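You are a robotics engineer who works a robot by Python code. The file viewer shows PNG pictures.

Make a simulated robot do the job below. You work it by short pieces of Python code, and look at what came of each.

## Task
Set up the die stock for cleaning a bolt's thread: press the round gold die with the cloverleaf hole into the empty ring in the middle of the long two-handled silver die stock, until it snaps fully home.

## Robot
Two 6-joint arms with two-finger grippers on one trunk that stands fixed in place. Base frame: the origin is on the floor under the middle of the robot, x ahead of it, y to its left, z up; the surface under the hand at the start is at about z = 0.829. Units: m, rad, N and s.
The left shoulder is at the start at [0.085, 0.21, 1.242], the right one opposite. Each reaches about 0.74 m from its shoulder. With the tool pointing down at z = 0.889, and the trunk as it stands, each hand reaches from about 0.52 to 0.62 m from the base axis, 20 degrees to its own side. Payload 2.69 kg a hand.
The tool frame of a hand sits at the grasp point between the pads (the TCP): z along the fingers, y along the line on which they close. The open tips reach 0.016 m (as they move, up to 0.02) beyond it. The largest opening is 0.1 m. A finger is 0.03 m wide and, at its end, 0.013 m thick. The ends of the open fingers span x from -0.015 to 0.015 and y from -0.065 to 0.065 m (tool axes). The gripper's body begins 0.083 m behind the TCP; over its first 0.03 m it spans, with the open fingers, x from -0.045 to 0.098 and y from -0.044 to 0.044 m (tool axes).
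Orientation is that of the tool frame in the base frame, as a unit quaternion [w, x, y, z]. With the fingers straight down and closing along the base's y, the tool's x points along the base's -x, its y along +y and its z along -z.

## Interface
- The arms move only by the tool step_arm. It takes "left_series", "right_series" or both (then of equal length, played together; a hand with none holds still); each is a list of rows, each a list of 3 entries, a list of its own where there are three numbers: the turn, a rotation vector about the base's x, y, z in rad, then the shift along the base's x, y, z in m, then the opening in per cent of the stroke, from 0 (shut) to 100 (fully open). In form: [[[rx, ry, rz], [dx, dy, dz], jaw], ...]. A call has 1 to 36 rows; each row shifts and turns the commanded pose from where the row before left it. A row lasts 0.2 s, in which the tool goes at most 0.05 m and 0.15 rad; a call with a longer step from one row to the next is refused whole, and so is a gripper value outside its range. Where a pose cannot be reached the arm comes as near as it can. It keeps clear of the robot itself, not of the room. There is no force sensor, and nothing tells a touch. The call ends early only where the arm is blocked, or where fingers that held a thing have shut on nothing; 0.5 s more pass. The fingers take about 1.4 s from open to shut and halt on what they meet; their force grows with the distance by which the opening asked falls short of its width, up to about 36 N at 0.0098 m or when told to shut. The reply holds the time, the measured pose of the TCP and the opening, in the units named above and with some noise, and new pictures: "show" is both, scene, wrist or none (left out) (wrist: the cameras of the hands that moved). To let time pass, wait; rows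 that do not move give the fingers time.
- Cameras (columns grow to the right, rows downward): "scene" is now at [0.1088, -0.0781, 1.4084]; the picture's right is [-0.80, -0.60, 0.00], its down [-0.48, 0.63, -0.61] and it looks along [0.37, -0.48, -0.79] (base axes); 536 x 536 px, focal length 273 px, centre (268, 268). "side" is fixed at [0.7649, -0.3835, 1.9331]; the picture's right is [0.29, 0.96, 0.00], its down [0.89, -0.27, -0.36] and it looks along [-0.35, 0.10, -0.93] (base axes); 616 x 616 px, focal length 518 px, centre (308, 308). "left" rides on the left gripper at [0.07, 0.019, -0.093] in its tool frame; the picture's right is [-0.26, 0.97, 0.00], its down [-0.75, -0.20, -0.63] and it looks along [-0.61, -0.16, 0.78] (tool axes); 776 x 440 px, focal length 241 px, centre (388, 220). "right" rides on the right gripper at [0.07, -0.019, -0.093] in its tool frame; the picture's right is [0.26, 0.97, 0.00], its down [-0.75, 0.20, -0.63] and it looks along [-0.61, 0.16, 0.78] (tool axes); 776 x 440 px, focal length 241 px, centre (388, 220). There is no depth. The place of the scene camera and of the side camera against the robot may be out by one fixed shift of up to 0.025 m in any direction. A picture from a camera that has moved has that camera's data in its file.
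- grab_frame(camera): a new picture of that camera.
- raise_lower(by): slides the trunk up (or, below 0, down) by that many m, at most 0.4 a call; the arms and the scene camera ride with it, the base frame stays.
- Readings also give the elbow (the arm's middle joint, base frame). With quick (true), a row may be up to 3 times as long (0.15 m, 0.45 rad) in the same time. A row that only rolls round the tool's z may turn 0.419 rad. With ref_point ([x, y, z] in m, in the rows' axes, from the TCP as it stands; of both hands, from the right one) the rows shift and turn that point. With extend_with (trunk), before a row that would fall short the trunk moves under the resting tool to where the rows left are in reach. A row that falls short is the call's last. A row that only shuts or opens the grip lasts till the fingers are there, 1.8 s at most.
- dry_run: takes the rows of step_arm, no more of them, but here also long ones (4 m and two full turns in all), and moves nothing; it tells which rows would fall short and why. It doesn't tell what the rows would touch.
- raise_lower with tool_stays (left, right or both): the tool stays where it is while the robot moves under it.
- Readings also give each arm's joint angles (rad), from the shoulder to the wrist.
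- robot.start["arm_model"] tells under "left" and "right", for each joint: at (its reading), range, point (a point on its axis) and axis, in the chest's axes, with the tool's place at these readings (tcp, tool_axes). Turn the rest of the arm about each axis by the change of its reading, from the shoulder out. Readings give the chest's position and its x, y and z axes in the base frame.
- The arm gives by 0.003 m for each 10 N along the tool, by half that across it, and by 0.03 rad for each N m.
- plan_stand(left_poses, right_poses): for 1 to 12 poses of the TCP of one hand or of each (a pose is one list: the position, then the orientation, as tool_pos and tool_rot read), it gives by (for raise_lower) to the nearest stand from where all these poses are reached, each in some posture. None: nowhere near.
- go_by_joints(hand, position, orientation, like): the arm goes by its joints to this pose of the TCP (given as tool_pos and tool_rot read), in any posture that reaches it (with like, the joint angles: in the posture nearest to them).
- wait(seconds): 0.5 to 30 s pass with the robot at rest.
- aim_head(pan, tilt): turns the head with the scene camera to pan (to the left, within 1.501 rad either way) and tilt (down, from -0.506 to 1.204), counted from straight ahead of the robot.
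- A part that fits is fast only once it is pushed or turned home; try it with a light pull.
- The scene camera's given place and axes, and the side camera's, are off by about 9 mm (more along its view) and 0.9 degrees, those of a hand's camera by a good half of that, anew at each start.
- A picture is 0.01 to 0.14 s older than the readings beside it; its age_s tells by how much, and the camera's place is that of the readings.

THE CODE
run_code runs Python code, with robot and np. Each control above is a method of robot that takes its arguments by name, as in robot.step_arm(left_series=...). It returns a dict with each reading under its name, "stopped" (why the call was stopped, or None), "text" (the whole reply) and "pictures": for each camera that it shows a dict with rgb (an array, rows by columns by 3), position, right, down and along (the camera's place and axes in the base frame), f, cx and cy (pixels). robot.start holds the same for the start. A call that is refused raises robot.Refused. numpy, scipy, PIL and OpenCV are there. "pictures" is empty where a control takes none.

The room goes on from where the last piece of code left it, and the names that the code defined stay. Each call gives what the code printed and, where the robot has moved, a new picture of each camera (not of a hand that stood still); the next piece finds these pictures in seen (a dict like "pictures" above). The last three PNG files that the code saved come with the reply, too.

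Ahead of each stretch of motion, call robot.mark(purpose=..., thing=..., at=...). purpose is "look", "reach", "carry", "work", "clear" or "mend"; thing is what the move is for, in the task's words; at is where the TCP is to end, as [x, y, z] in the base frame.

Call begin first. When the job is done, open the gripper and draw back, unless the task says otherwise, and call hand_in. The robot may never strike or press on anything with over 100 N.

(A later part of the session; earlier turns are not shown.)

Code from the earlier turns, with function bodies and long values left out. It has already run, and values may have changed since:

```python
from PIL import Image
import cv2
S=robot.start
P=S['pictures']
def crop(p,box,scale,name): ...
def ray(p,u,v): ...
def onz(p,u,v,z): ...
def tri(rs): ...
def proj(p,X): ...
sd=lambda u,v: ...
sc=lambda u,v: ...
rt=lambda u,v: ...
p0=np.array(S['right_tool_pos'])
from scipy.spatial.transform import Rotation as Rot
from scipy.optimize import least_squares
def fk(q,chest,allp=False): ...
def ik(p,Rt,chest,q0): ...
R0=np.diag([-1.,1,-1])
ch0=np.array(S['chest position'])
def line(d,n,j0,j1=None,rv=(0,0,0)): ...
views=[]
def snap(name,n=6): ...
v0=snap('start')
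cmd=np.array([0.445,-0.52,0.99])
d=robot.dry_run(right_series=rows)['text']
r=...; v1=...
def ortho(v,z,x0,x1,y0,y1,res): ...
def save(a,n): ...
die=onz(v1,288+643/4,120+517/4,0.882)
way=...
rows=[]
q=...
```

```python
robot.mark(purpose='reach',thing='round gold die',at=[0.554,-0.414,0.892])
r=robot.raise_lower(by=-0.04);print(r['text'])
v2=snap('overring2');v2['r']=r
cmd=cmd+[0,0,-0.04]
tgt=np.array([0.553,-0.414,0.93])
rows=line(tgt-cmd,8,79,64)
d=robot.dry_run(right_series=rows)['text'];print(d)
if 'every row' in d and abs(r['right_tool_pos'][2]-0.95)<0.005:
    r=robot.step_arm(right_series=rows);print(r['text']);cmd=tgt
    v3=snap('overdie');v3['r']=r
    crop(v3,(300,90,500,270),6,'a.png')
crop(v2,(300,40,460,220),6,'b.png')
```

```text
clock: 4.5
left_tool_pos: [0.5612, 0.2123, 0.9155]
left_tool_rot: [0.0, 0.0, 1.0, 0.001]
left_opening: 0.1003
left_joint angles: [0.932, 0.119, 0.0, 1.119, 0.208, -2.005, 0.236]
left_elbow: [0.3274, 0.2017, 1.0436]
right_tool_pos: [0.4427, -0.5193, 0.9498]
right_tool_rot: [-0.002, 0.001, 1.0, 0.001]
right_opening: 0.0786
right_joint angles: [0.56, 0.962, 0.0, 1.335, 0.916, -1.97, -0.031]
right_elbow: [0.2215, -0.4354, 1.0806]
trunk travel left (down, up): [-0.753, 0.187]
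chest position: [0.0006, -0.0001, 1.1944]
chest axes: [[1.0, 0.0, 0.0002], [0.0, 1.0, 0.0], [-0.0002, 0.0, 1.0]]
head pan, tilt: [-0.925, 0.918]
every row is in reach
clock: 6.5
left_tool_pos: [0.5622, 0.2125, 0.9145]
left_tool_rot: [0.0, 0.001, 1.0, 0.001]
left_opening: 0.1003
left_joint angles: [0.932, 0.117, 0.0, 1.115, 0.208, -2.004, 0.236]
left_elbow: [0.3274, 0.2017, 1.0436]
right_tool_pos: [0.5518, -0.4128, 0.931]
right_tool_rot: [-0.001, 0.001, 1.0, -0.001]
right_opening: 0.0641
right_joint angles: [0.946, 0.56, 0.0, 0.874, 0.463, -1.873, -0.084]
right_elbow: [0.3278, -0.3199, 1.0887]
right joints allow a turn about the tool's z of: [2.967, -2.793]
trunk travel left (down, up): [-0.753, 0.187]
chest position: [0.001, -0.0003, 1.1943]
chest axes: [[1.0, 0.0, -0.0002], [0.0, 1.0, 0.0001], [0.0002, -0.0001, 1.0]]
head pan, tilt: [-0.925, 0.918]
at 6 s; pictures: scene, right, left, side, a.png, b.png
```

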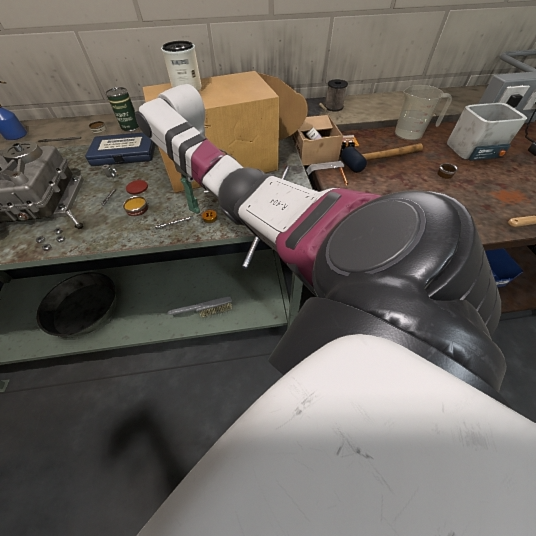

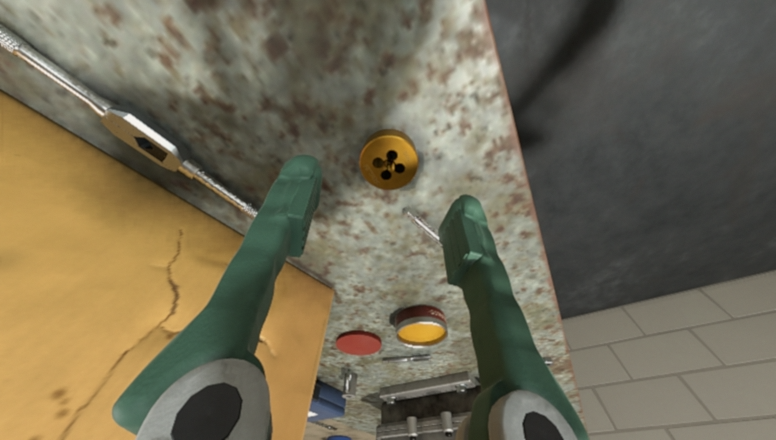

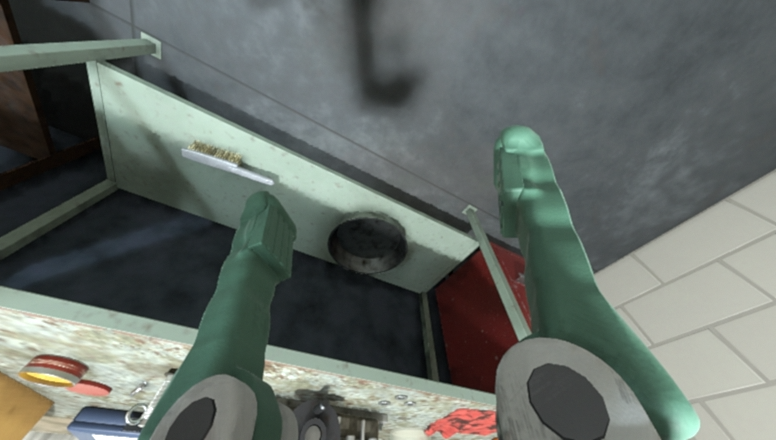

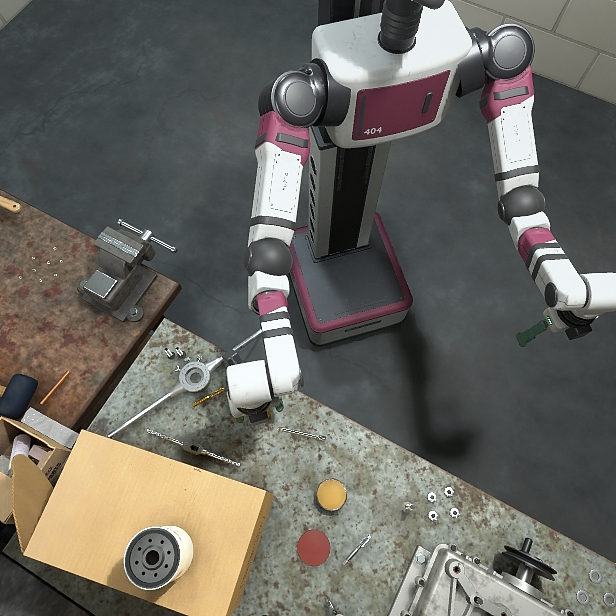

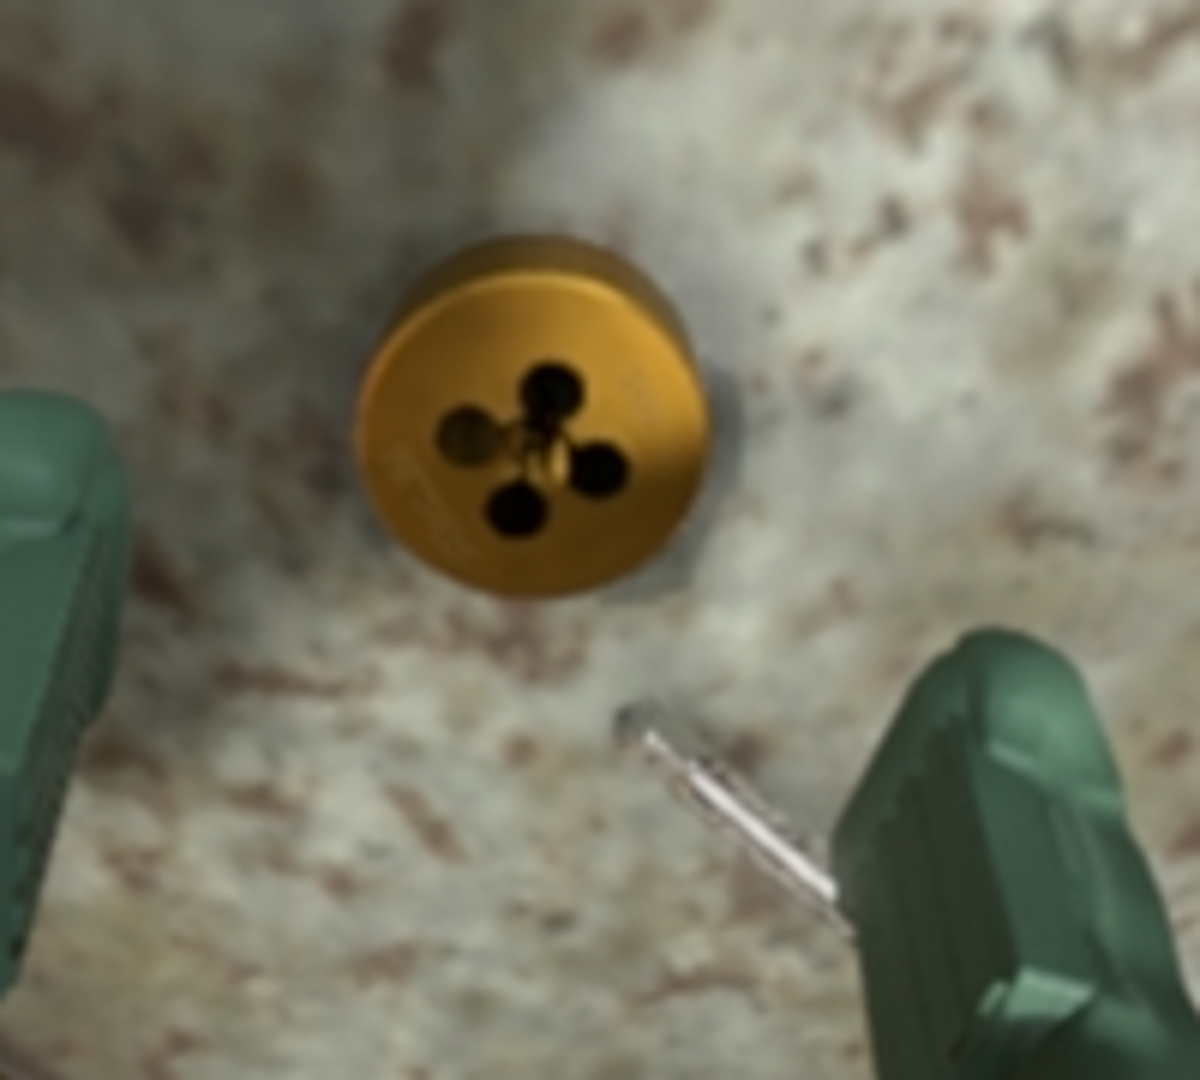

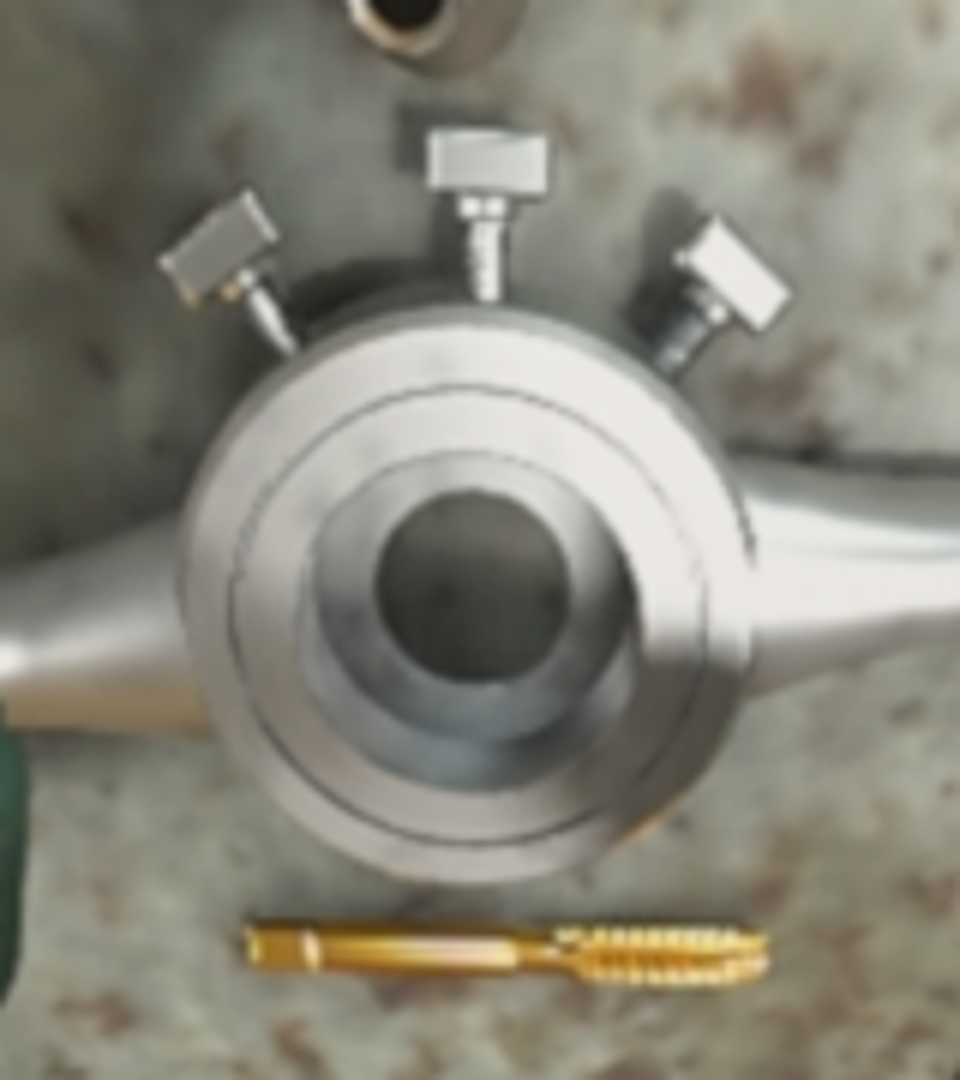

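```python
def fmask(v):
    a=v['rgb'];g=((a[...,1]>a[...,0]*1.18)&(a[...,1]>a[...,2]*1.02)).astype(np.uint8)
    g=cv2.morphologyEx(g,cv2.MORPH_OPEN,np.ones((3,3)))
    return cv2.dilate(g,np.ones((11,11)))
zb=0.868;res=0.0005;x0,y0=0.30,-0.72
def hp(a):
    g=np.log(np.clip(a[...,1],5,255));return cv2.GaussianBlur(g,(0,0),2)-cv2.GaussianBlur(g,(0,0),14)
def match(vs,zb=0.868,h=22):
    O=[ortho(v,zb,x0,0.75,y0,-0.25,res) for v in vs]
    ok=[]
    for v,o in zip(vs,O):
        m=ortho({**v,'rgb':1.0-fmask(v)},zb,x0,0.75,y0,-0.25,res)>0.99
        m&=~(o[...,0]>o[...,2]*1.9)
        I,J=np.indices(m.shape);X=x0+I*res;Y=y0+J*res
        m&=((X-0.29)*0.826-(Y+0.565)*0.563)>0.012
        def seg(a,b,w):
            a=np.array(a);b=np.array(b);t=np.clip(((X-a[0])*(b-a)[0]+(Y-a[1])*(b-a)[1])/max(((b-a)**2).sum(),1e-9),0,1)
            return np.hypot(X-a[0]-t*(b-a)[0],Y-a[1]-t*(b-a)[1])<w
        def sh(p): return onz(v,*proj(v,p),zb)[:2]
        for a,b,w in [([.3641,-.3374,.882],[.5064,-.7217,.882],.011),([.433,-.53,.89],[.433,-.53,.868],.036),([.4931,-.5463,.873],[.4762,-.4757,.873],.006),([.554,-.414,.882],[.554,-.414,.868],.023),([.53,-.64,.875],[.635,-.48,.875],.012),([.385,-.55,.868],[.385,-.55,.91],.03),([.595,-.39,.872],[.64,-.30,.872],.007)]:
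            m&=~seg(sh(a),sh(b),w)
        ok.append(m)
    H=[hp(o) for o in O];obs=[]
    for a in range(len(vs)):
      for b in range(a+1,len(vs)):
        for i in range(50,H[0].shape[0]-50,24):
          for j in range(50,H[0].shape[1]-50,24):
            if not(ok[a][i-h:i+h,j-h:j+h].all() and ok[b][i-h:i+h,j-h:j+h].all()):continue
            c=cv2.matchTemplate(H[b][i-h-16:i+h+16,j-h-16:j+h+16],H[a][i-h:i+h,j-h:j+h],cv2.TM_CCOEFF_NORMED)
            k,l=np.unravel_index(c.argmax(),c.shape)
            if c.max()<0.85 or min(k,l)<1 or max(k,l)>31:continue
            dk=k-16+0.5*(c[k-1,l]-c[k+1,l])/(c[k-1,l]-2*c[k,l]+c[k+1,l]);dl=l-16+0.5*(c[k,l-1]-c[k,l+1])/(c[k,l-1]-2*c[k,l]+c[k,l+1])
            obs.append((a,b,*proj(vs[a],[x0+i*res,y0+j*res,zb]),*proj(vs[b],[x0+(i+dk)*res,y0+(j+dl)*res,zb])))
    return np.array(obs)
def adj(v,rv,dp=np.zeros(3),rv2=np.zeros(3)):
    R=Rot.from_rotvec(rv2).as_matrix()@Rot.from_rotvec(rv).as_matrix()
    return {**v,'position':v['position']+dp,**{k:R@v[k] for k in('right','down','along')}}
def onzv(p,uv,z):
    d=p['along']+np.outer((uv[:,0]-p['cx'])/p['f'],p['right'])+np.outer((uv[:,1]-p['cy'])/p['f'],p['down'])
    return p['position']+d*((z-p['position'][2])/d[:,2])[:,None]
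def BA(vs,obs):
    n=len(vs)
    def cams(x): return [adj(v,x[1:4],x[4+6*i:7+6*i],x[7+6*i:10+6*i]) for i,v in enumerate(vs)]
    def f(x):
        C=cams(x);out=[]
        for a in range(n):
            for b in range(a+1,n):
                o=obs[(obs[:,0]==a)&(obs[:,1]==b)]
                if len(o): out.append(((onzv(C[a],o[:,2:4],x[0])-onzv(C[b],o[:,4:6],x[0]))[:,:2]/0.0004).ravel())
        out.append(x[1:4]/0.008);out.append((x[4:].reshape(n,6)/np.array([.0005]*3+[.0015]*3)).ravel())
        return np.concatenate(out)
    s=least_squares(f,np.r_[0.868,np.zeros(3+6*n)],loss='soft_l1',x_scale=1e-3)
    sd_=np.sqrt(np.diag(np.linalg.inv(s.jac.T@s.jac)))
    print('z',s.x[0],sd_[0],'rot',s.x[1:4].round(4),sd_[1:4].round(4),'rms',np.sqrt(np.mean(s.fun**2)))
    print(s.x[4:].reshape(n,6).round(4))
    return s.x,cams(s.x)
obs=match(views);print(len(obs),[(a,b,int(((obs[:,0]==a)&(obs[:,1]==b)).sum())) for a in range(4) for b in range(a+1,4)])
xb,C=BA(views,obs)
for v in views: print(v['position']-v['r']['right_tool_pos'])
im=[np.array(Image.fromarray(v['rgb'].astype(np.uint8)).crop((200,135,560,320)).resize((1440,740),Image.BICUBIC)) for v in (v0,v1,v3)]
for a,n in zip(im,'abc'): save(255*(a/255.)**0.7,n+'.png')
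```

```text
790 [(0, 1, 156), (0, 2, 150), (0, 3, 33), (1, 2, 216), (1, 3, 112), (2, 3, 123)]
z 0.8673539843070703 0.0005717334179266068 rot [-0.0042  0.005   0.0081] [0.0013 0.0014 0.0024] rms 1.6526524613525648
[[ 0.0005  0.0003 -0.0007  0.0005 -0.0003  0.0003]
 [-0.0004 -0.0002 -0.0002  0.0005  0.001   0.0005]
 [-0.0004 -0.0001  0.0005 -0.0007 -0.0003  0.0001]
 [ 0.0003  0.      0.0003 -0.0005 -0.0001 -0.0008]]
[-0.0719 -0.0184  0.0913]
[-0.07   -0.0178  0.0932]
[-0.0691 -0.018   0.0928]
[-0.0712 -0.0166  0.0928]
at 6 s; pictures: a.png, b.png, c.png
```

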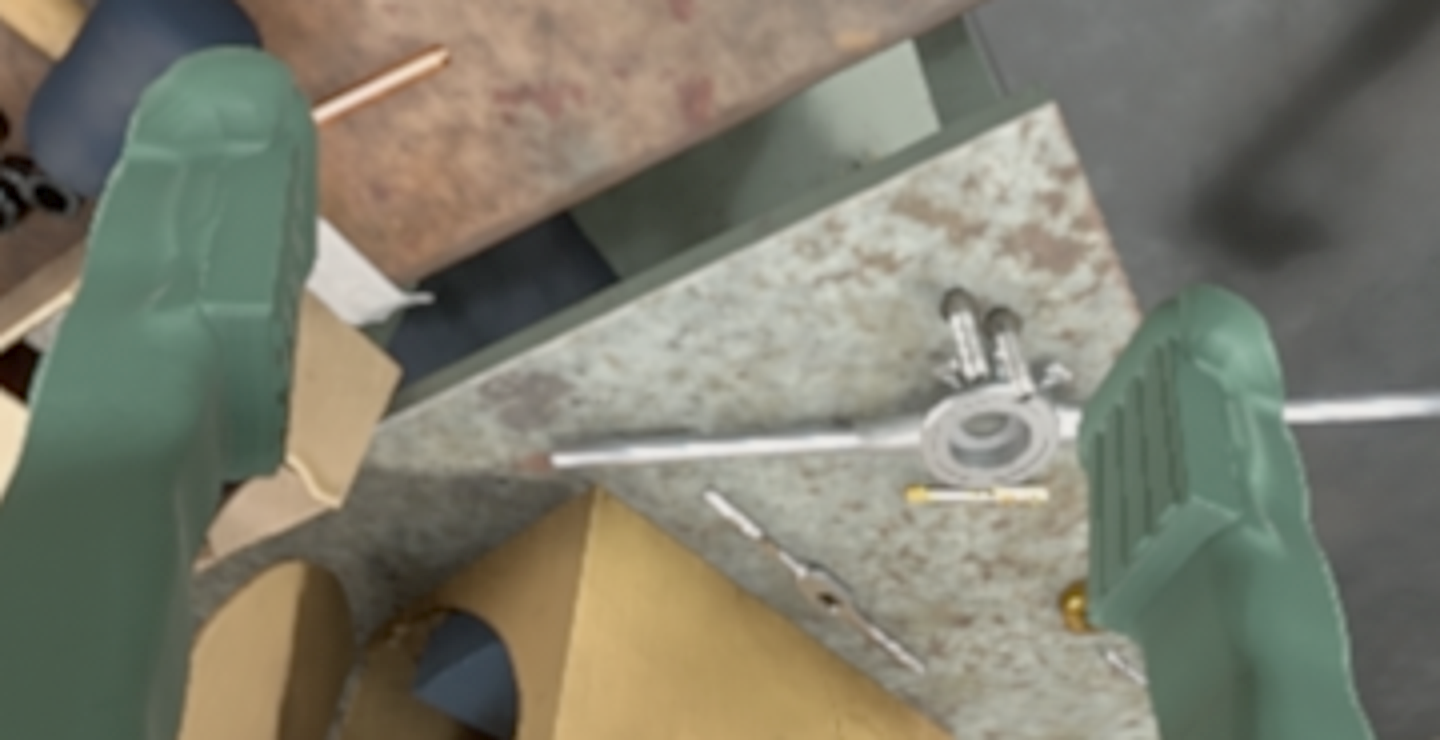

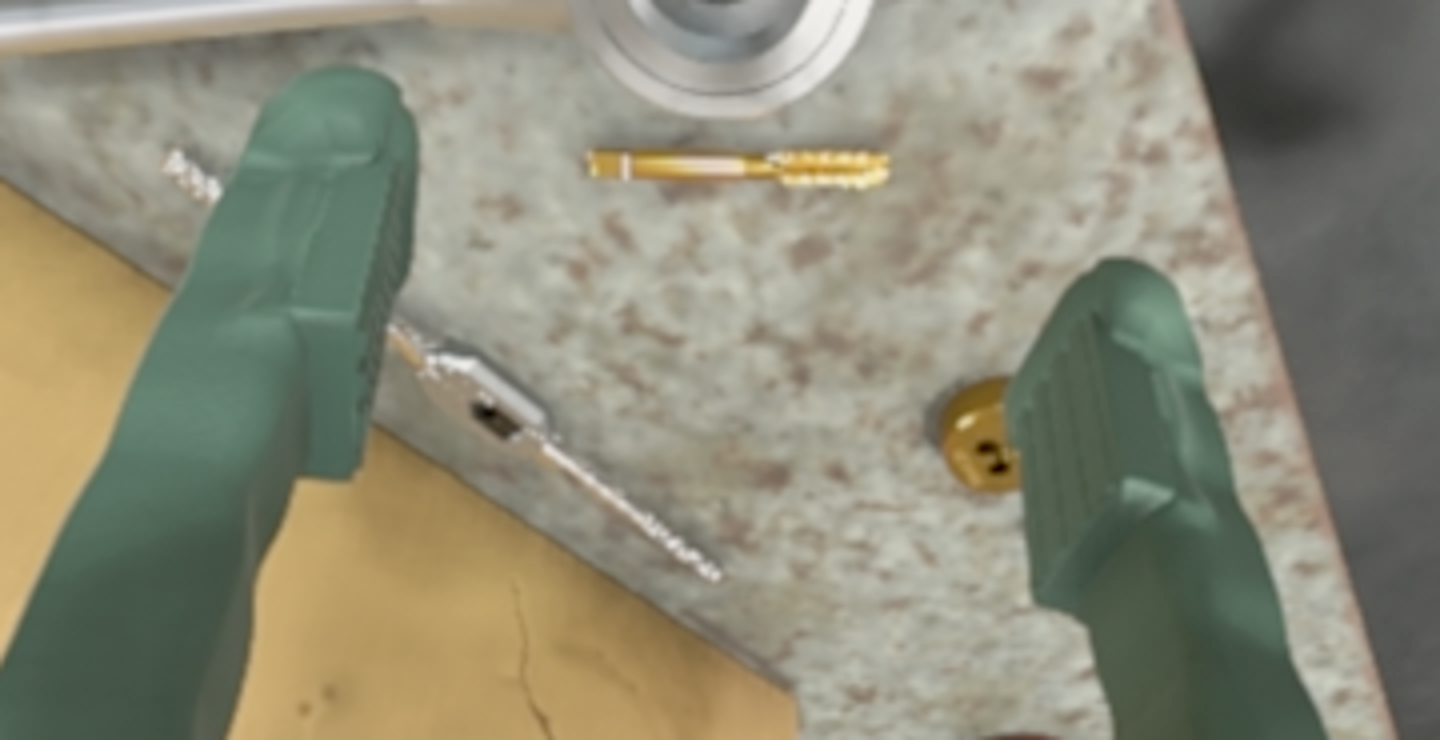

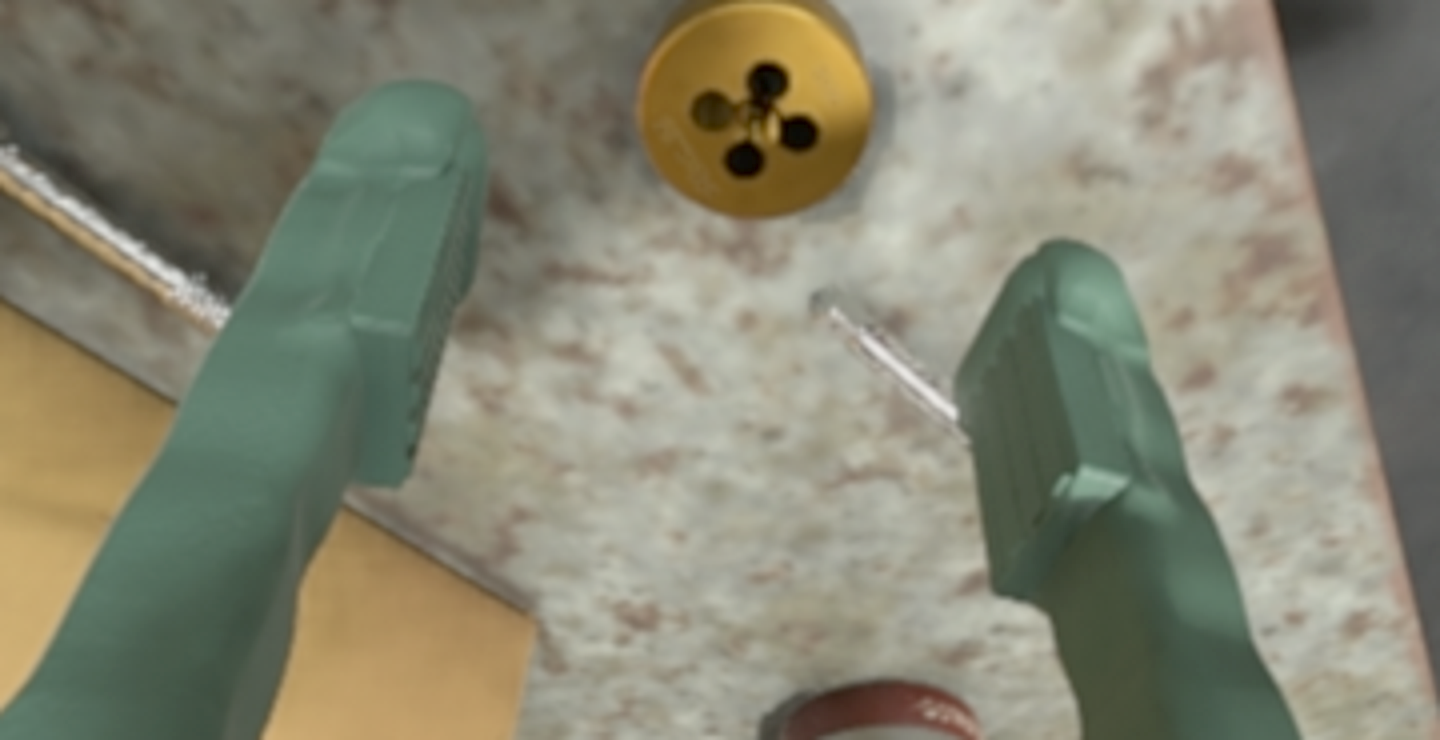

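```python
# camera axes in tool frame (corrected)
Rc=np.array([C[3][k] for k in('right','down','along')]).T
def tR(r): return Rot.from_quat(np.roll(r['right_tool_rot'],-1)).as_matrix()
Rct=np.mean([tR(v['r']).T@Rot.from_rotvec(xb[1:4]).as_matrix()@np.array([v[k] for k in('right','down','along')]).T for v in views],axis=0)
ct=np.mean([tR(v['r']).T@(v['position']-v['r']['right_tool_pos']) for v in views],axis=0);print(ct)
def dt(u,v):
    d=Rct@np.array([(200+u/4-388)/241.1,(135+v/4-220)/241.1,1]);return d/d[2]
F={'rearnear':[((275,308),(1192,497)),((357,314),(1124,480)),((409,326),(1079,467))],
'rearfar':[((277,473),(1092,628)),((355,478),(1036,605)),((402,485),(995,592))],
'frontnear':[((298,146),(1172,338)),((393,155),(1097,312)),((463,165),(1042,292))],
'tip':[((245,46),(1207,284)),((345,65),(1120,256)),((420,80),(1062,238))]}
for k,L in F.items():
    for (a,b),op in zip(L,(0.0997,0.0786,0.0641)):
        a=dt(*a);b=dt(*b);w=b[1]-a[1]
        s=op/w
        print(k,op,'x/z',a[0].round(4),b[0].round(4),'mid/z',((a[1]+b[1])/2).round(4),'w/z',w.round(4),' if w=op ->',(ct+s*(a+b)/2).round(4))
save(np.hstack([ortho(C[i],0.889,0.433-0.04,0.433+0.04,-0.53-0.04,-0.53+0.04,0.00016)[:500,:500] for i in (0,1,2)]),'a.png')
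save(np.hstack([ortho(C[i],0.881,0.553-0.04,0.553+0.04,-0.414-0.04,-0.414+0.04,0.00016)[:500,:500] for i in (1,2,3)]),'b.png')
crop(seen['side'],(500,280,616,360),10,'c.png')
```

```text
[ 0.07075585 -0.01775883 -0.09235942]
rearnear 0.0997 x/z -0.8862 -0.8878 mid/z 0.2693 w/z 1.3371  if w=op -> [ 0.0046  0.0023 -0.0178]
rearnear 0.0786 x/z -0.8678 -0.8818 mid/z 0.2615 w/z 1.1161  if w=op -> [ 0.0092  0.0007 -0.0219]
rearnear 0.0641 x/z -0.8699 -0.8745 mid/z 0.2556 w/z 0.9717  if w=op -> [ 0.0132 -0.0009 -0.0264]
rearfar 0.0997 x/z -1.2076 -1.2327 mid/z 0.2728 w/z 1.3581  if w=op -> [-0.0188  0.0023 -0.0189]
rearfar 0.0786 x/z -1.1874 -1.1988 mid/z 0.2676 w/z 1.1224  if w=op -> [-0.0128  0.001  -0.0223]
rearfar 0.0641 x/z -1.1841 -1.1846 mid/z 0.261 w/z 0.9716  if w=op -> [-0.0074 -0.0005 -0.0264]
frontnear 0.0997 x/z -0.6368 -0.6198 mid/z 0.1894 w/z 1.1114  if w=op -> [ 0.0144 -0.0008 -0.0027]
frontnear 0.0786 x/z -0.6195 -0.6073 mid/z 0.184 w/z 0.8897  if w=op -> [ 0.0166 -0.0015 -0.004 ]
frontnear 0.0641 x/z -0.611 -0.5972 mid/z 0.182 w/z 0.7279  if w=op -> [ 0.0176 -0.0017 -0.0043]
tip 0.0997 x/z -0.529 -0.5299 mid/z 0.1614 w/z 1.1605  if w=op -> [ 0.0253 -0.0039 -0.0064]
tip 0.0786 x/z -0.5223 -0.5211 mid/z 0.1495 w/z 0.93  if w=op -> [ 0.0267 -0.0051 -0.0078]
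tip 0.0641 x/z -0.5181 -0.5164 mid/z 0.1485 w/z 0.7693  if w=op -> [ 0.0277 -0.0054 -0.009 ]
at 6 s; pictures: a.png, b.png, c.png
```

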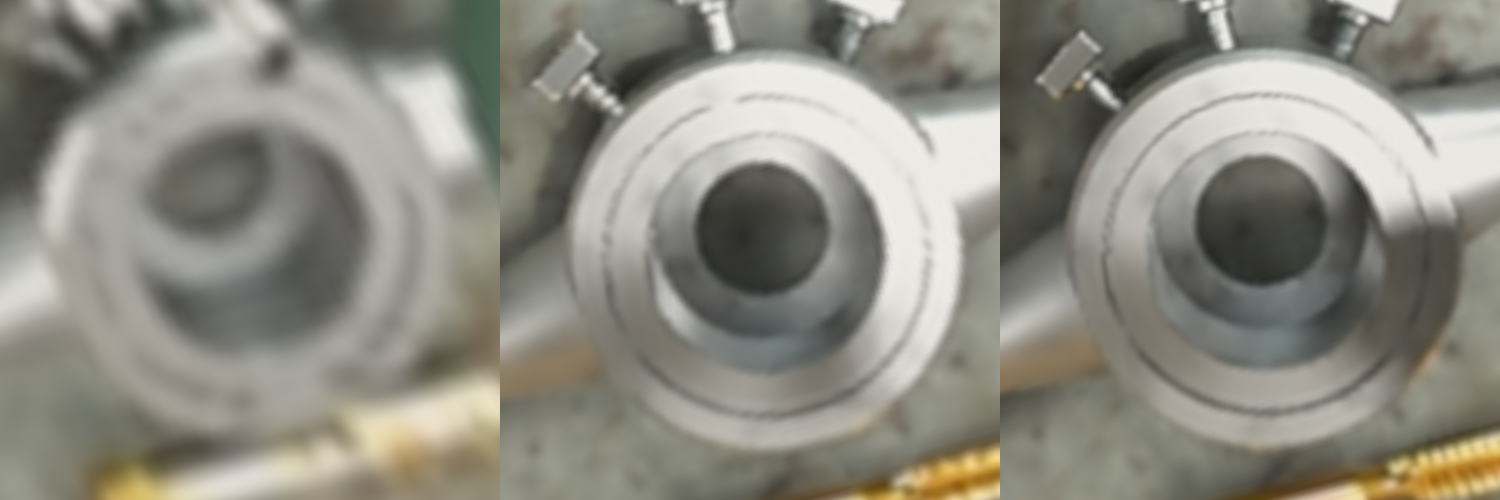

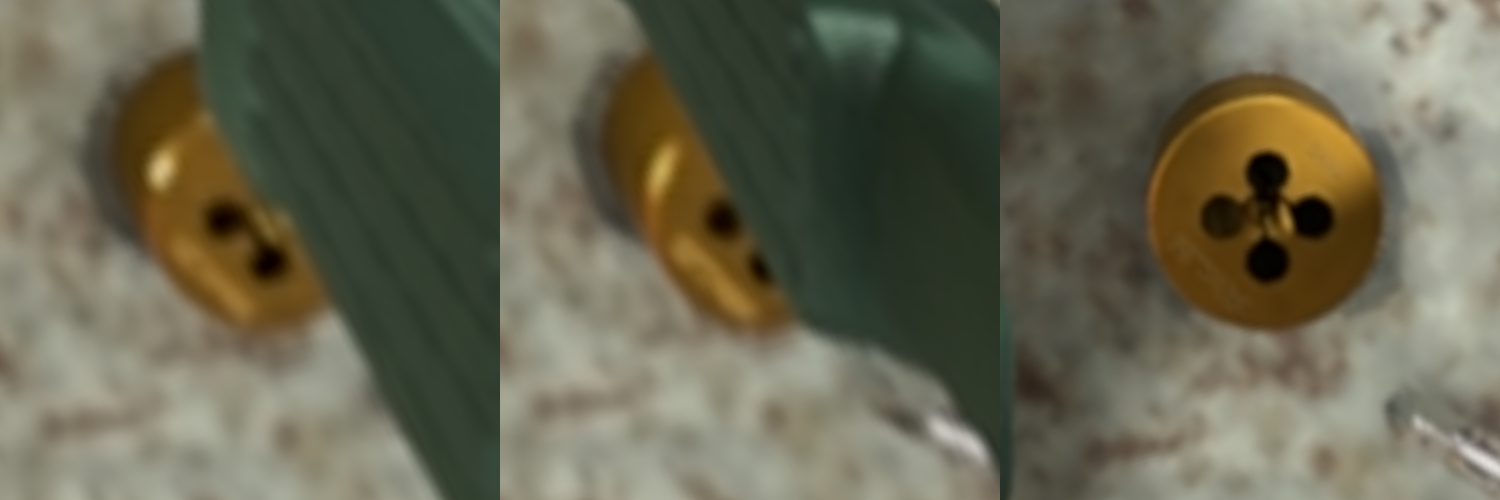

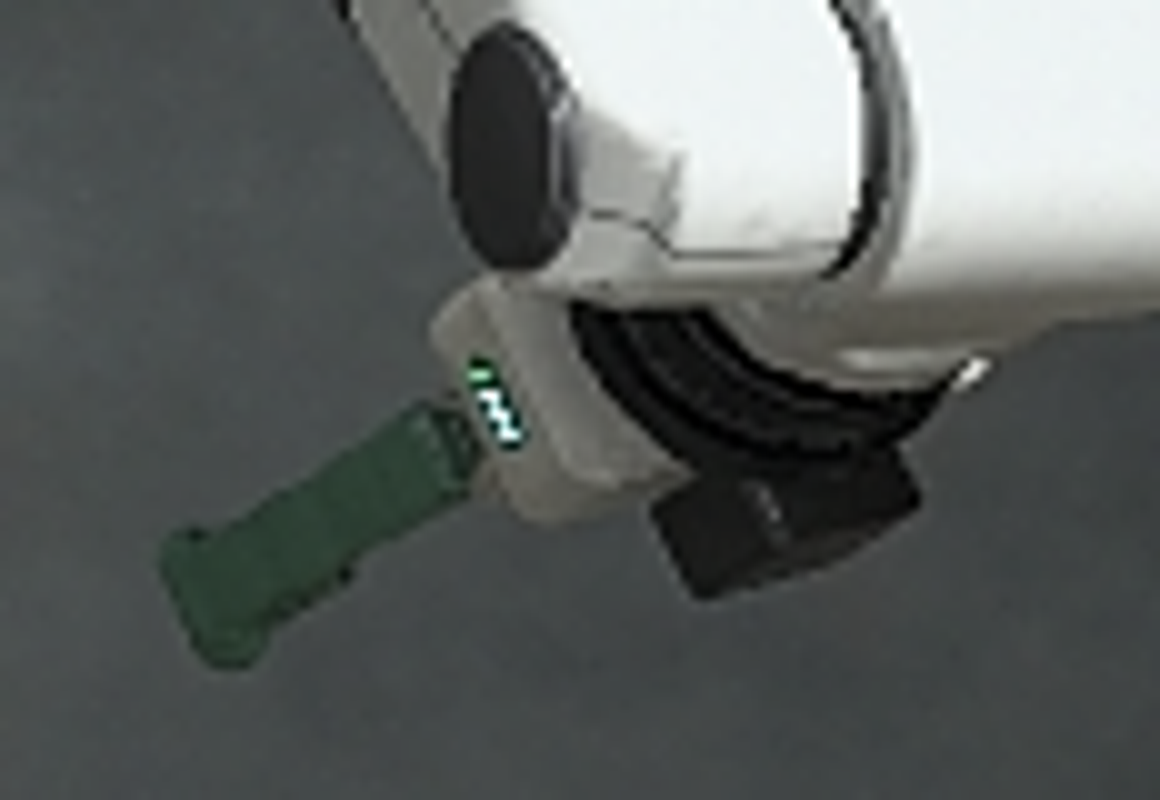

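```python
from scipy.ndimage import map_coordinates, gaussian_filter1d
def samp(v,X,ch=None):
    uv=proj(v,X.reshape(-1,3))-0.5
    g=v['rgb'].mean(2) if ch is None else ch(v['rgb'].astype(float))
    return map_coordinates(g,[uv[:,1],uv[:,0]],order=3).reshape(X.shape[:-1])
def edgepts(v,c,r0,dr,mode,angs,ch=None):
    rs=np.arange(r0-dr,r0+dr,0.00005);A=np.radians(angs)
    X=np.array(c)+rs[None,:,None]*np.c_[np.cos(A),np.sin(A),0*A][:,None,:]
    g=samp(v,X,ch)
    s={'dark':lambda:gaussian_filter1d(g,6,axis=1,order=2,mode='nearest'),'up':lambda:gaussian_filter1d(g,4,axis=1,order=1),'down':lambda:-gaussian_filter1d(g,4,axis=1,order=1),'any':lambda:abs(gaussian_filter1d(g,4,axis=1,order=1))}[mode]()
    k=s[:,6:-6].argmax(1)+6
    return proj(v,X[np.arange(len(A)),k])
def circ(v,uv,z):
    Q=onzv(v,uv,z)[:,:2]
    s=least_squares(lambda x:(np.linalg.norm(Q-x[:2],axis=1)-x[2])/0.00015,[*Q.mean(0),0.02],loss='soft_l1',x_scale=1e-3)
    s=least_squares(lambda x:(np.linalg.norm(Q-x[:2],axis=1)-x[2])/0.00015,s.x,loss='cauchy',x_scale=1e-3)
    return s.x,np.median(abs(s.fun))*0.15
al=np.arange(0,360,4)
for i in (1,2):
    v=C[i]
    g=edgepts(v,[0.4336,-0.5273,0.889],0.0255,0.002,'dark',al)
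    b=edgepts(v,[0.4336,-0.5273,0.889],0.019,0.0013,'up',al)
    hc=[0.393+(228,220)[i-1]*0.00016,-0.57+262*0.00016,0.889]
    h=edgepts(v,hc,0.0105,0.002,'up',al)
    fl=edgepts(v,hc,0.0175,0.0013,'up',np.arange(-70,70,4))
    for z in (0.883,0.885,0.887): print(i,z,'groove',*[np.round(x,4) for x in circ(v,g,z)],'bore',*[np.round(x,4) for x in circ(v,b,z)])
    for z in (0.868,0.871,0.874): print(i,z,'hole',*[np.round(x,4) for x in circ(v,h,z)],'floor',*[np.round(x,4) for x in circ(v,fl,z)])
b=edgepts(C[0],[0.393+238*0.00016,-0.53,0.889],0.019,0.002,'up',al)
for z in (0.883,0.885,0.887): print(0,z,*[np.round(x,4) for x in circ(C[0],b,z)])
gold=lambda a:(a[...,0]-a[...,2])
e=edgepts(C[3],[0.5474,-0.4113,0.881],0.0188,0.0015,'down',al,gold)
print('die',circ(C[3],e,0.8813))
a=dt(125,150);b=dt(1282,400);print(a,b)
print('tcp est',C[3]['position']-tR(v3['r'])@ct, v3['r']['right_tool_pos'],cmd)
```

```text
1 0.883 groove [ 0.4359 -0.5271  0.0264] 0.1323 bore [ 0.4354 -0.5275  0.0199] 0.108
1 0.885 groove [ 0.4353 -0.5272  0.0261] 0.1309 bore [ 0.4347 -0.5276  0.0197] 0.1073
1 0.887 groove [ 0.4346 -0.5273  0.0258] 0.1295 bore [ 0.4341 -0.5277  0.0195] 0.1065
1 0.868 hole [ 0.4357 -0.5271  0.0119] 0.0529 floor [ 0.4353 -0.5263  0.02  ] 0.0705
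1 0.871 hole [ 0.4348 -0.5272  0.0117] 0.0522 floor [ 0.4345 -0.5265  0.0197] 0.0699
1 0.874 hole [ 0.4339 -0.5274  0.0115] 0.0515 floor [ 0.4336 -0.5266  0.0194] 0.0693
2 0.883 groove [ 0.4359 -0.527   0.0264] 0.1196 bore [ 0.4354 -0.5274  0.0199] 0.1448
2 0.885 groove [ 0.4351 -0.5272  0.0261] 0.1179 bore [ 0.4346 -0.5275  0.0196] 0.143
2 0.887 groove [ 0.4343 -0.5273  0.0258] 0.1167 bore [ 0.4338 -0.5277  0.0194] 0.1413
2 0.868 hole [ 0.4357 -0.5271  0.0119] 0.0577 floor [ 0.4345 -0.5259  0.0212] 0.1505
2 0.871 hole [ 0.4347 -0.5273  0.0117] 0.0573 floor [ 0.4334 -0.5261  0.0208] 0.1483
2 0.874 hole [ 0.4336 -0.5274  0.0115] 0.0569 floor [ 0.4324 -0.5263  0.0205] 0.1461
0 0.883 [ 0.4362 -0.5262  0.0192] 0.2573
0 0.885 [ 0.4345 -0.5274  0.0191] 0.2558
0 0.887 [ 0.4328 -0.5286  0.019 ] 0.2543
die (array([ 0.54680748, -0.41166396,  0.01873266]), np.float64(0.09620960659571799))
[-0.69523973 -0.5582407   1.        ] [-0.67728967  0.95107881  1.        ]
tcp est [ 0.55154392 -0.41193604  0.93155448] [0.5518, -0.4128, 0.931] [ 0.553 -0.414  0.93 ]
at 6 s; pictures: none, as the robot has not moved
```

```python
def tcam(v): return dict(rgb=v['rgb'],position=ct,right=Rct[:,0],down=Rct[:,1],along=Rct[:,2],f=v['f'],cx=388,cy=220)
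xs=np.arange(-0.025,0.025,0.0001);zs=np.arange(-0.035,0.03,0.0001)
Z,X=np.meshgrid(zs,xs,indexing='ij')
out=[]
for v,yy,sl in ((v0,0.051,0.25),(v1,0.0413,0.12)):
    g=samp(tcam(v),np.dstack([X,yy+sl*Z,Z]))
    g=np.clip((g-25)*2.3,0,255);g=np.dstack([g]*3)
    for z in (-0.02,-0.01,0,0.01,0.02): g[int(round((z+0.035)/0.0001)),::4]=[255,0,0]
    for x in (-0.015,0,0.015): g[::4,int(round((x+0.025)/0.0001))]=[255,0,0]
    out.append(g)
save(np.hstack(out),'a.png')
crop(v0,(676,340,776,440),10,'b.png')
crop(P['scene'],(365,60,445,160),10,'c.png')
```

```text
at 6 s; pictures: a.png, b.png, c.png
```

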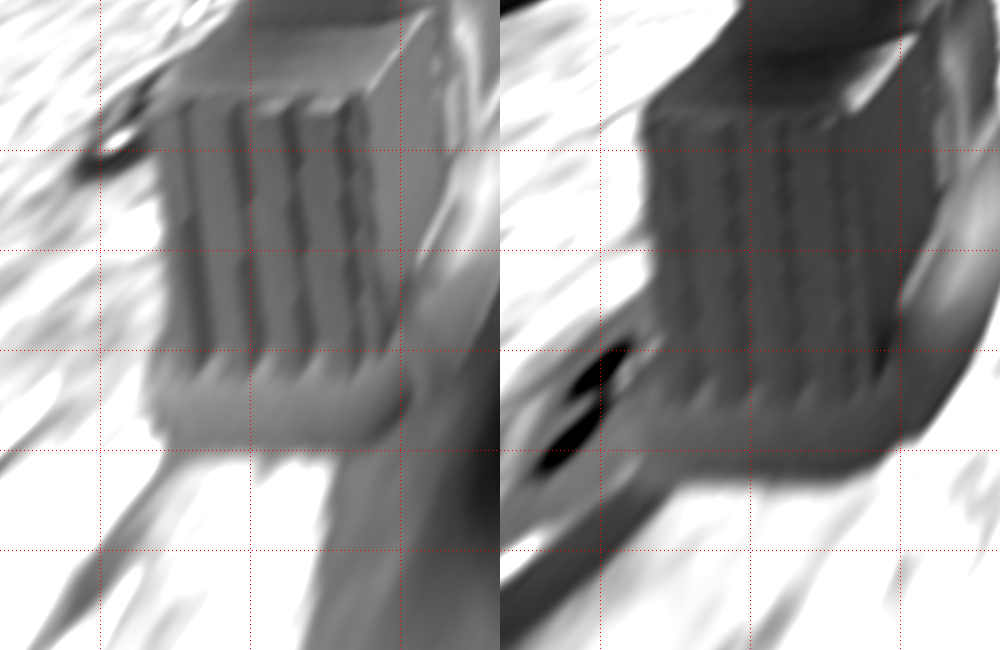

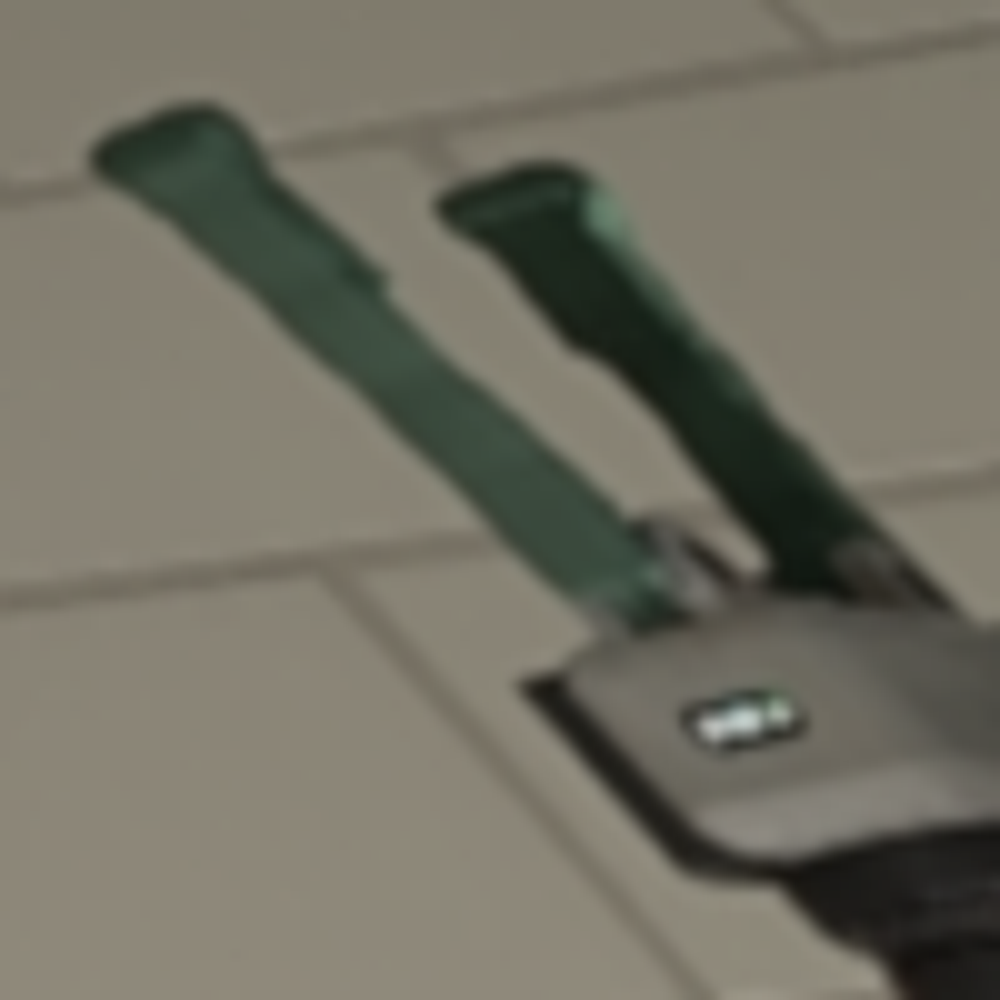

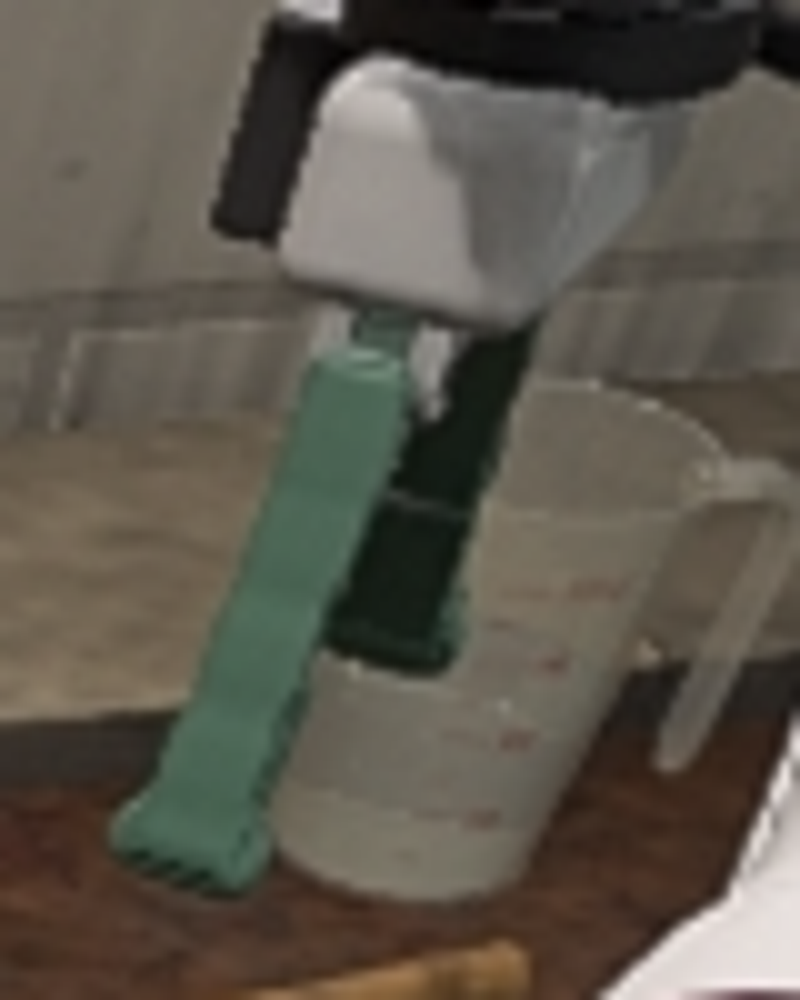

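```python
robot.mark(purpose='reach',thing='round gold die',at=[0.547,-0.412,0.891])
r=robot.step_arm(right_series=line([-0.004,0.0005,-0.0404],6,64,54));print(r['text'])
v4=snap('atdie');v4['r']=r
obs=match(views);xb,C=BA(views,obs)
print('tcp est',C[4]['position']-tR(v4['r'])@ct)
for i in (3,4):
    e=edgepts(C[i],[0.5474,-0.4113,0.881],0.0188,0.0015,'down',np.arange(-100,130,4),gold)
    for z in (0.879,0.8813,0.883): print(i,z,circ(C[i],e,z))
crop(v4,(280,120,500,300),5,'a.png')
```

```text
clock: 8.3
left_tool_pos: [0.5622, 0.2126, 0.9146]
left_tool_rot: [0.0, 0.001, 1.0, 0.001]
left_opening: 0.1003
left_joint angles: [0.93, 0.119, 0.0, 1.117, 0.208, -2.004, 0.236]
left_elbow: [0.3274, 0.2017, 1.0436]
right_tool_pos: [0.5492, -0.4117, 0.8879]
right_tool_rot: [0.0, 0.001, 1.0, 0.001]
right_opening: 0.0527
right_joint angles: [0.899, 0.531, 0.0, 0.806, 0.449, -1.759, -0.108]
right_elbow: [0.322, -0.3187, 1.0765]
right joints allow a turn about the tool's z of: [2.967, -2.793]
trunk travel left (down, up): [-0.753, 0.187]
chest position: [0.001, -0.0003, 1.1943]
chest axes: [[1.0, 0.0, -0.0002], [0.0, 1.0, 0.0002], [0.0002, -0.0002, 1.0]]
head pan, tilt: [-0.925, 0.918]
z 0.8674017813886101 0.000536673302105514 rot [-0.0037  0.0043  0.0077] [0.0011 0.0011 0.0028] rms 1.7546924539163258
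[[ 0.0007  0.0004 -0.0014  0.0008 -0.0005  0.0006]
 [-0.0002 -0.0001 -0.0003  0.0005  0.0008  0.0007]
 [-0.0002  0.0001  0.0004 -0.0011 -0.0006  0.0003]
 [ 0.0006  0.0002  0.0005 -0.0005  0.0001 -0.0005]
 [-0.0006 -0.0009  0.0001  0.0001  0.0004 -0.001 ]]
tcp est [ 0.54745794 -0.41254164  0.88936419]
3 0.879 (array([ 0.54817128, -0.41111861,  0.01912545]), np.float64(0.087704567109664))
3 0.8813 (array([ 0.54711185, -0.41140518,  0.01882254]), np.float64(0.08663880576873471))
3 0.883 (array([ 0.54632877, -0.41161698,  0.01859865]), np.float64(0.08583558382773727))
4 0.879 (array([ 0.54916955, -0.41083698,  0.01898695]), np.float64(0.13863279098523182))
4 0.8813 (array([ 0.54754419, -0.41127463,  0.01856172]), np.float64(0.1352504330946556))
4 0.883 (array([ 0.54634285, -0.4115981 ,  0.01824743]), np.float64(0.13275313693996912))
at 8 s; pictures: scene, right, side, a.png
```

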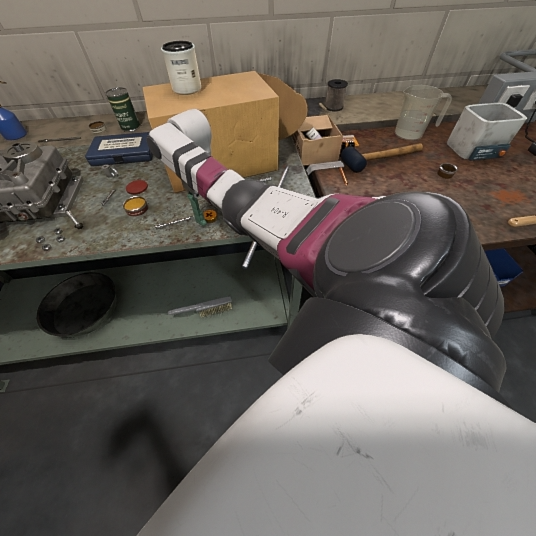

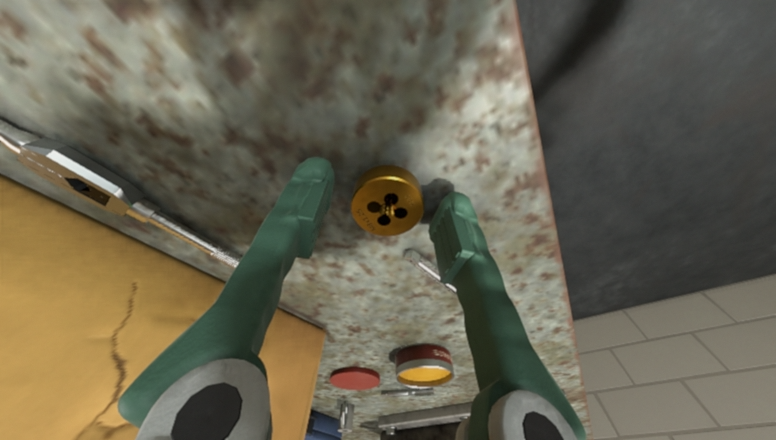

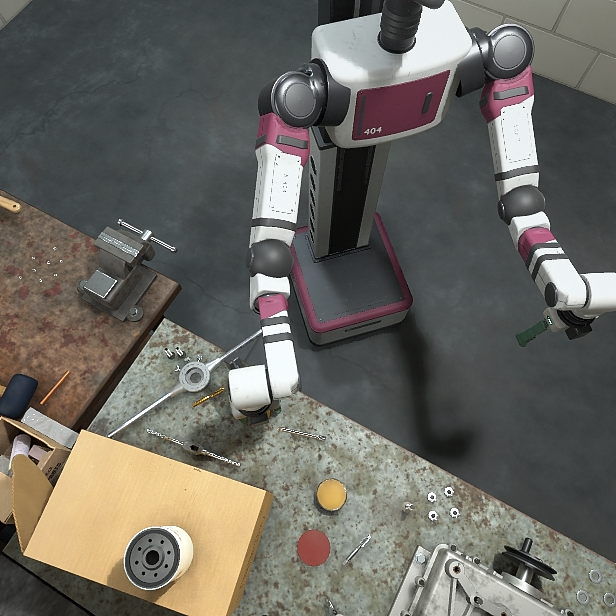

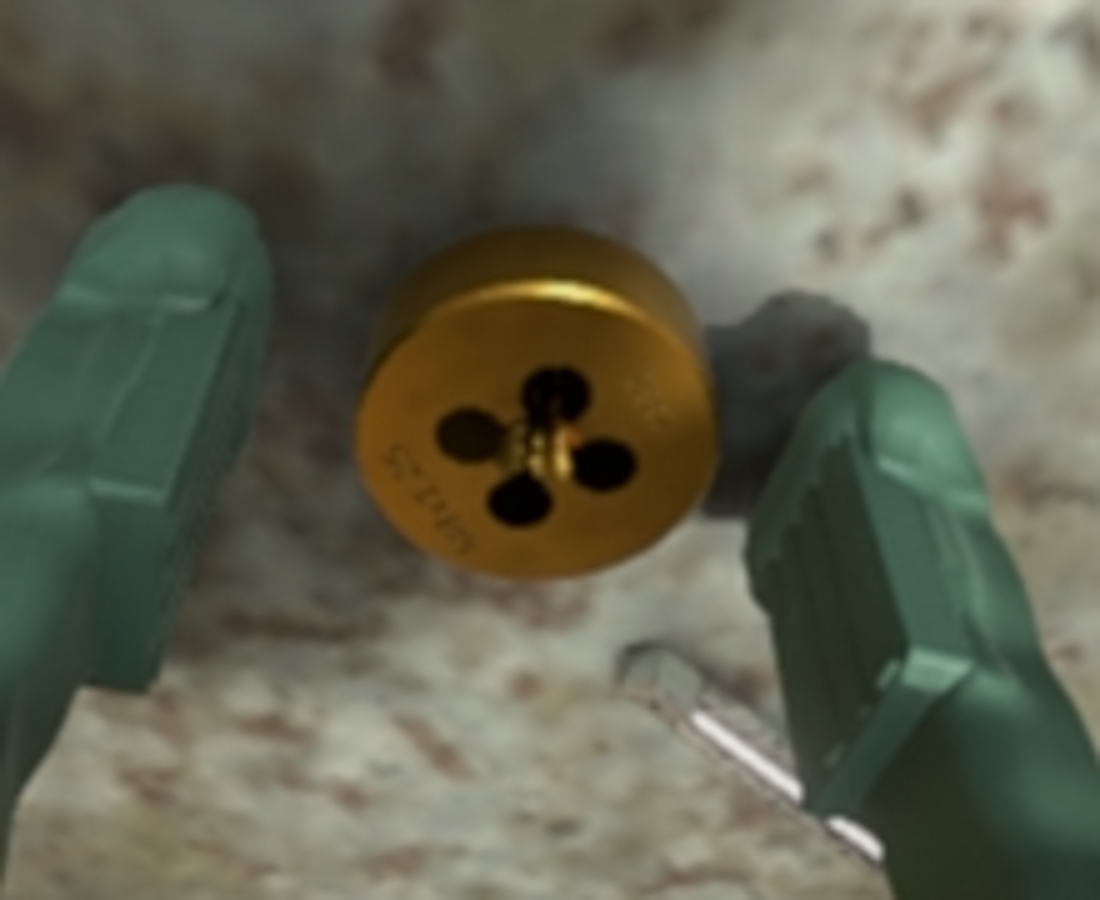

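```python
r=robot.step_arm(right_series=[[[0,0,0],[0.0005,0.0017,0],46],[[0,0,0],[0,0,0],28]]);print(r['text'])
v5=snap('grip');v5['r']=r
crop(v5,(280,120,500,300),5,'a.png')
def avg(cam,n=10):
    ps=[robot.grab_frame(camera=cam)['pictures'][cam] for _ in range(n)]
    return {k:np.mean([np.array(p[k],float) for p in ps],axis=0) for k in ['rgb','position','right','down','along','f','cx','cy']}
s5=avg('scene');crop(s5,(170,170,240,240),14,'b.png')
```

```text
clock: 13.6
left_tool_pos: [0.5599, 0.2122, 0.9154]
left_tool_rot: [0.0, 0.001, 1.0, 0.0]
left_opening: 0.1003
left_joint angles: [0.93, 0.119, 0.0, 1.117, 0.208, -2.004, 0.236]
left_elbow: [0.3274, 0.2017, 1.0436]
right_tool_pos: [0.5495, -0.4112, 0.8929]
right_tool_rot: [0.0, 0.001, 1.0, 0.0]
right_opening: 0.0282
right_joint angles: [0.899, 0.532, 0.0, 0.82, 0.449, -1.77, -0.103]
right_elbow: [0.3193, -0.32, 1.0771]
right joints allow a turn about the tool's z of: [2.967, -2.793]
trunk travel left (down, up): [-0.753, 0.187]
chest position: [-0.0013, 0.0004, 1.1943]
chest axes: [[1.0, 0.0, 0.001], [0.0, 1.0, -0.0007], [-0.001, 0.0007, 1.0]]
head pan, tilt: [-0.925, 0.918]
at 14 s; pictures: scene, right, side, a.png, b.png
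```

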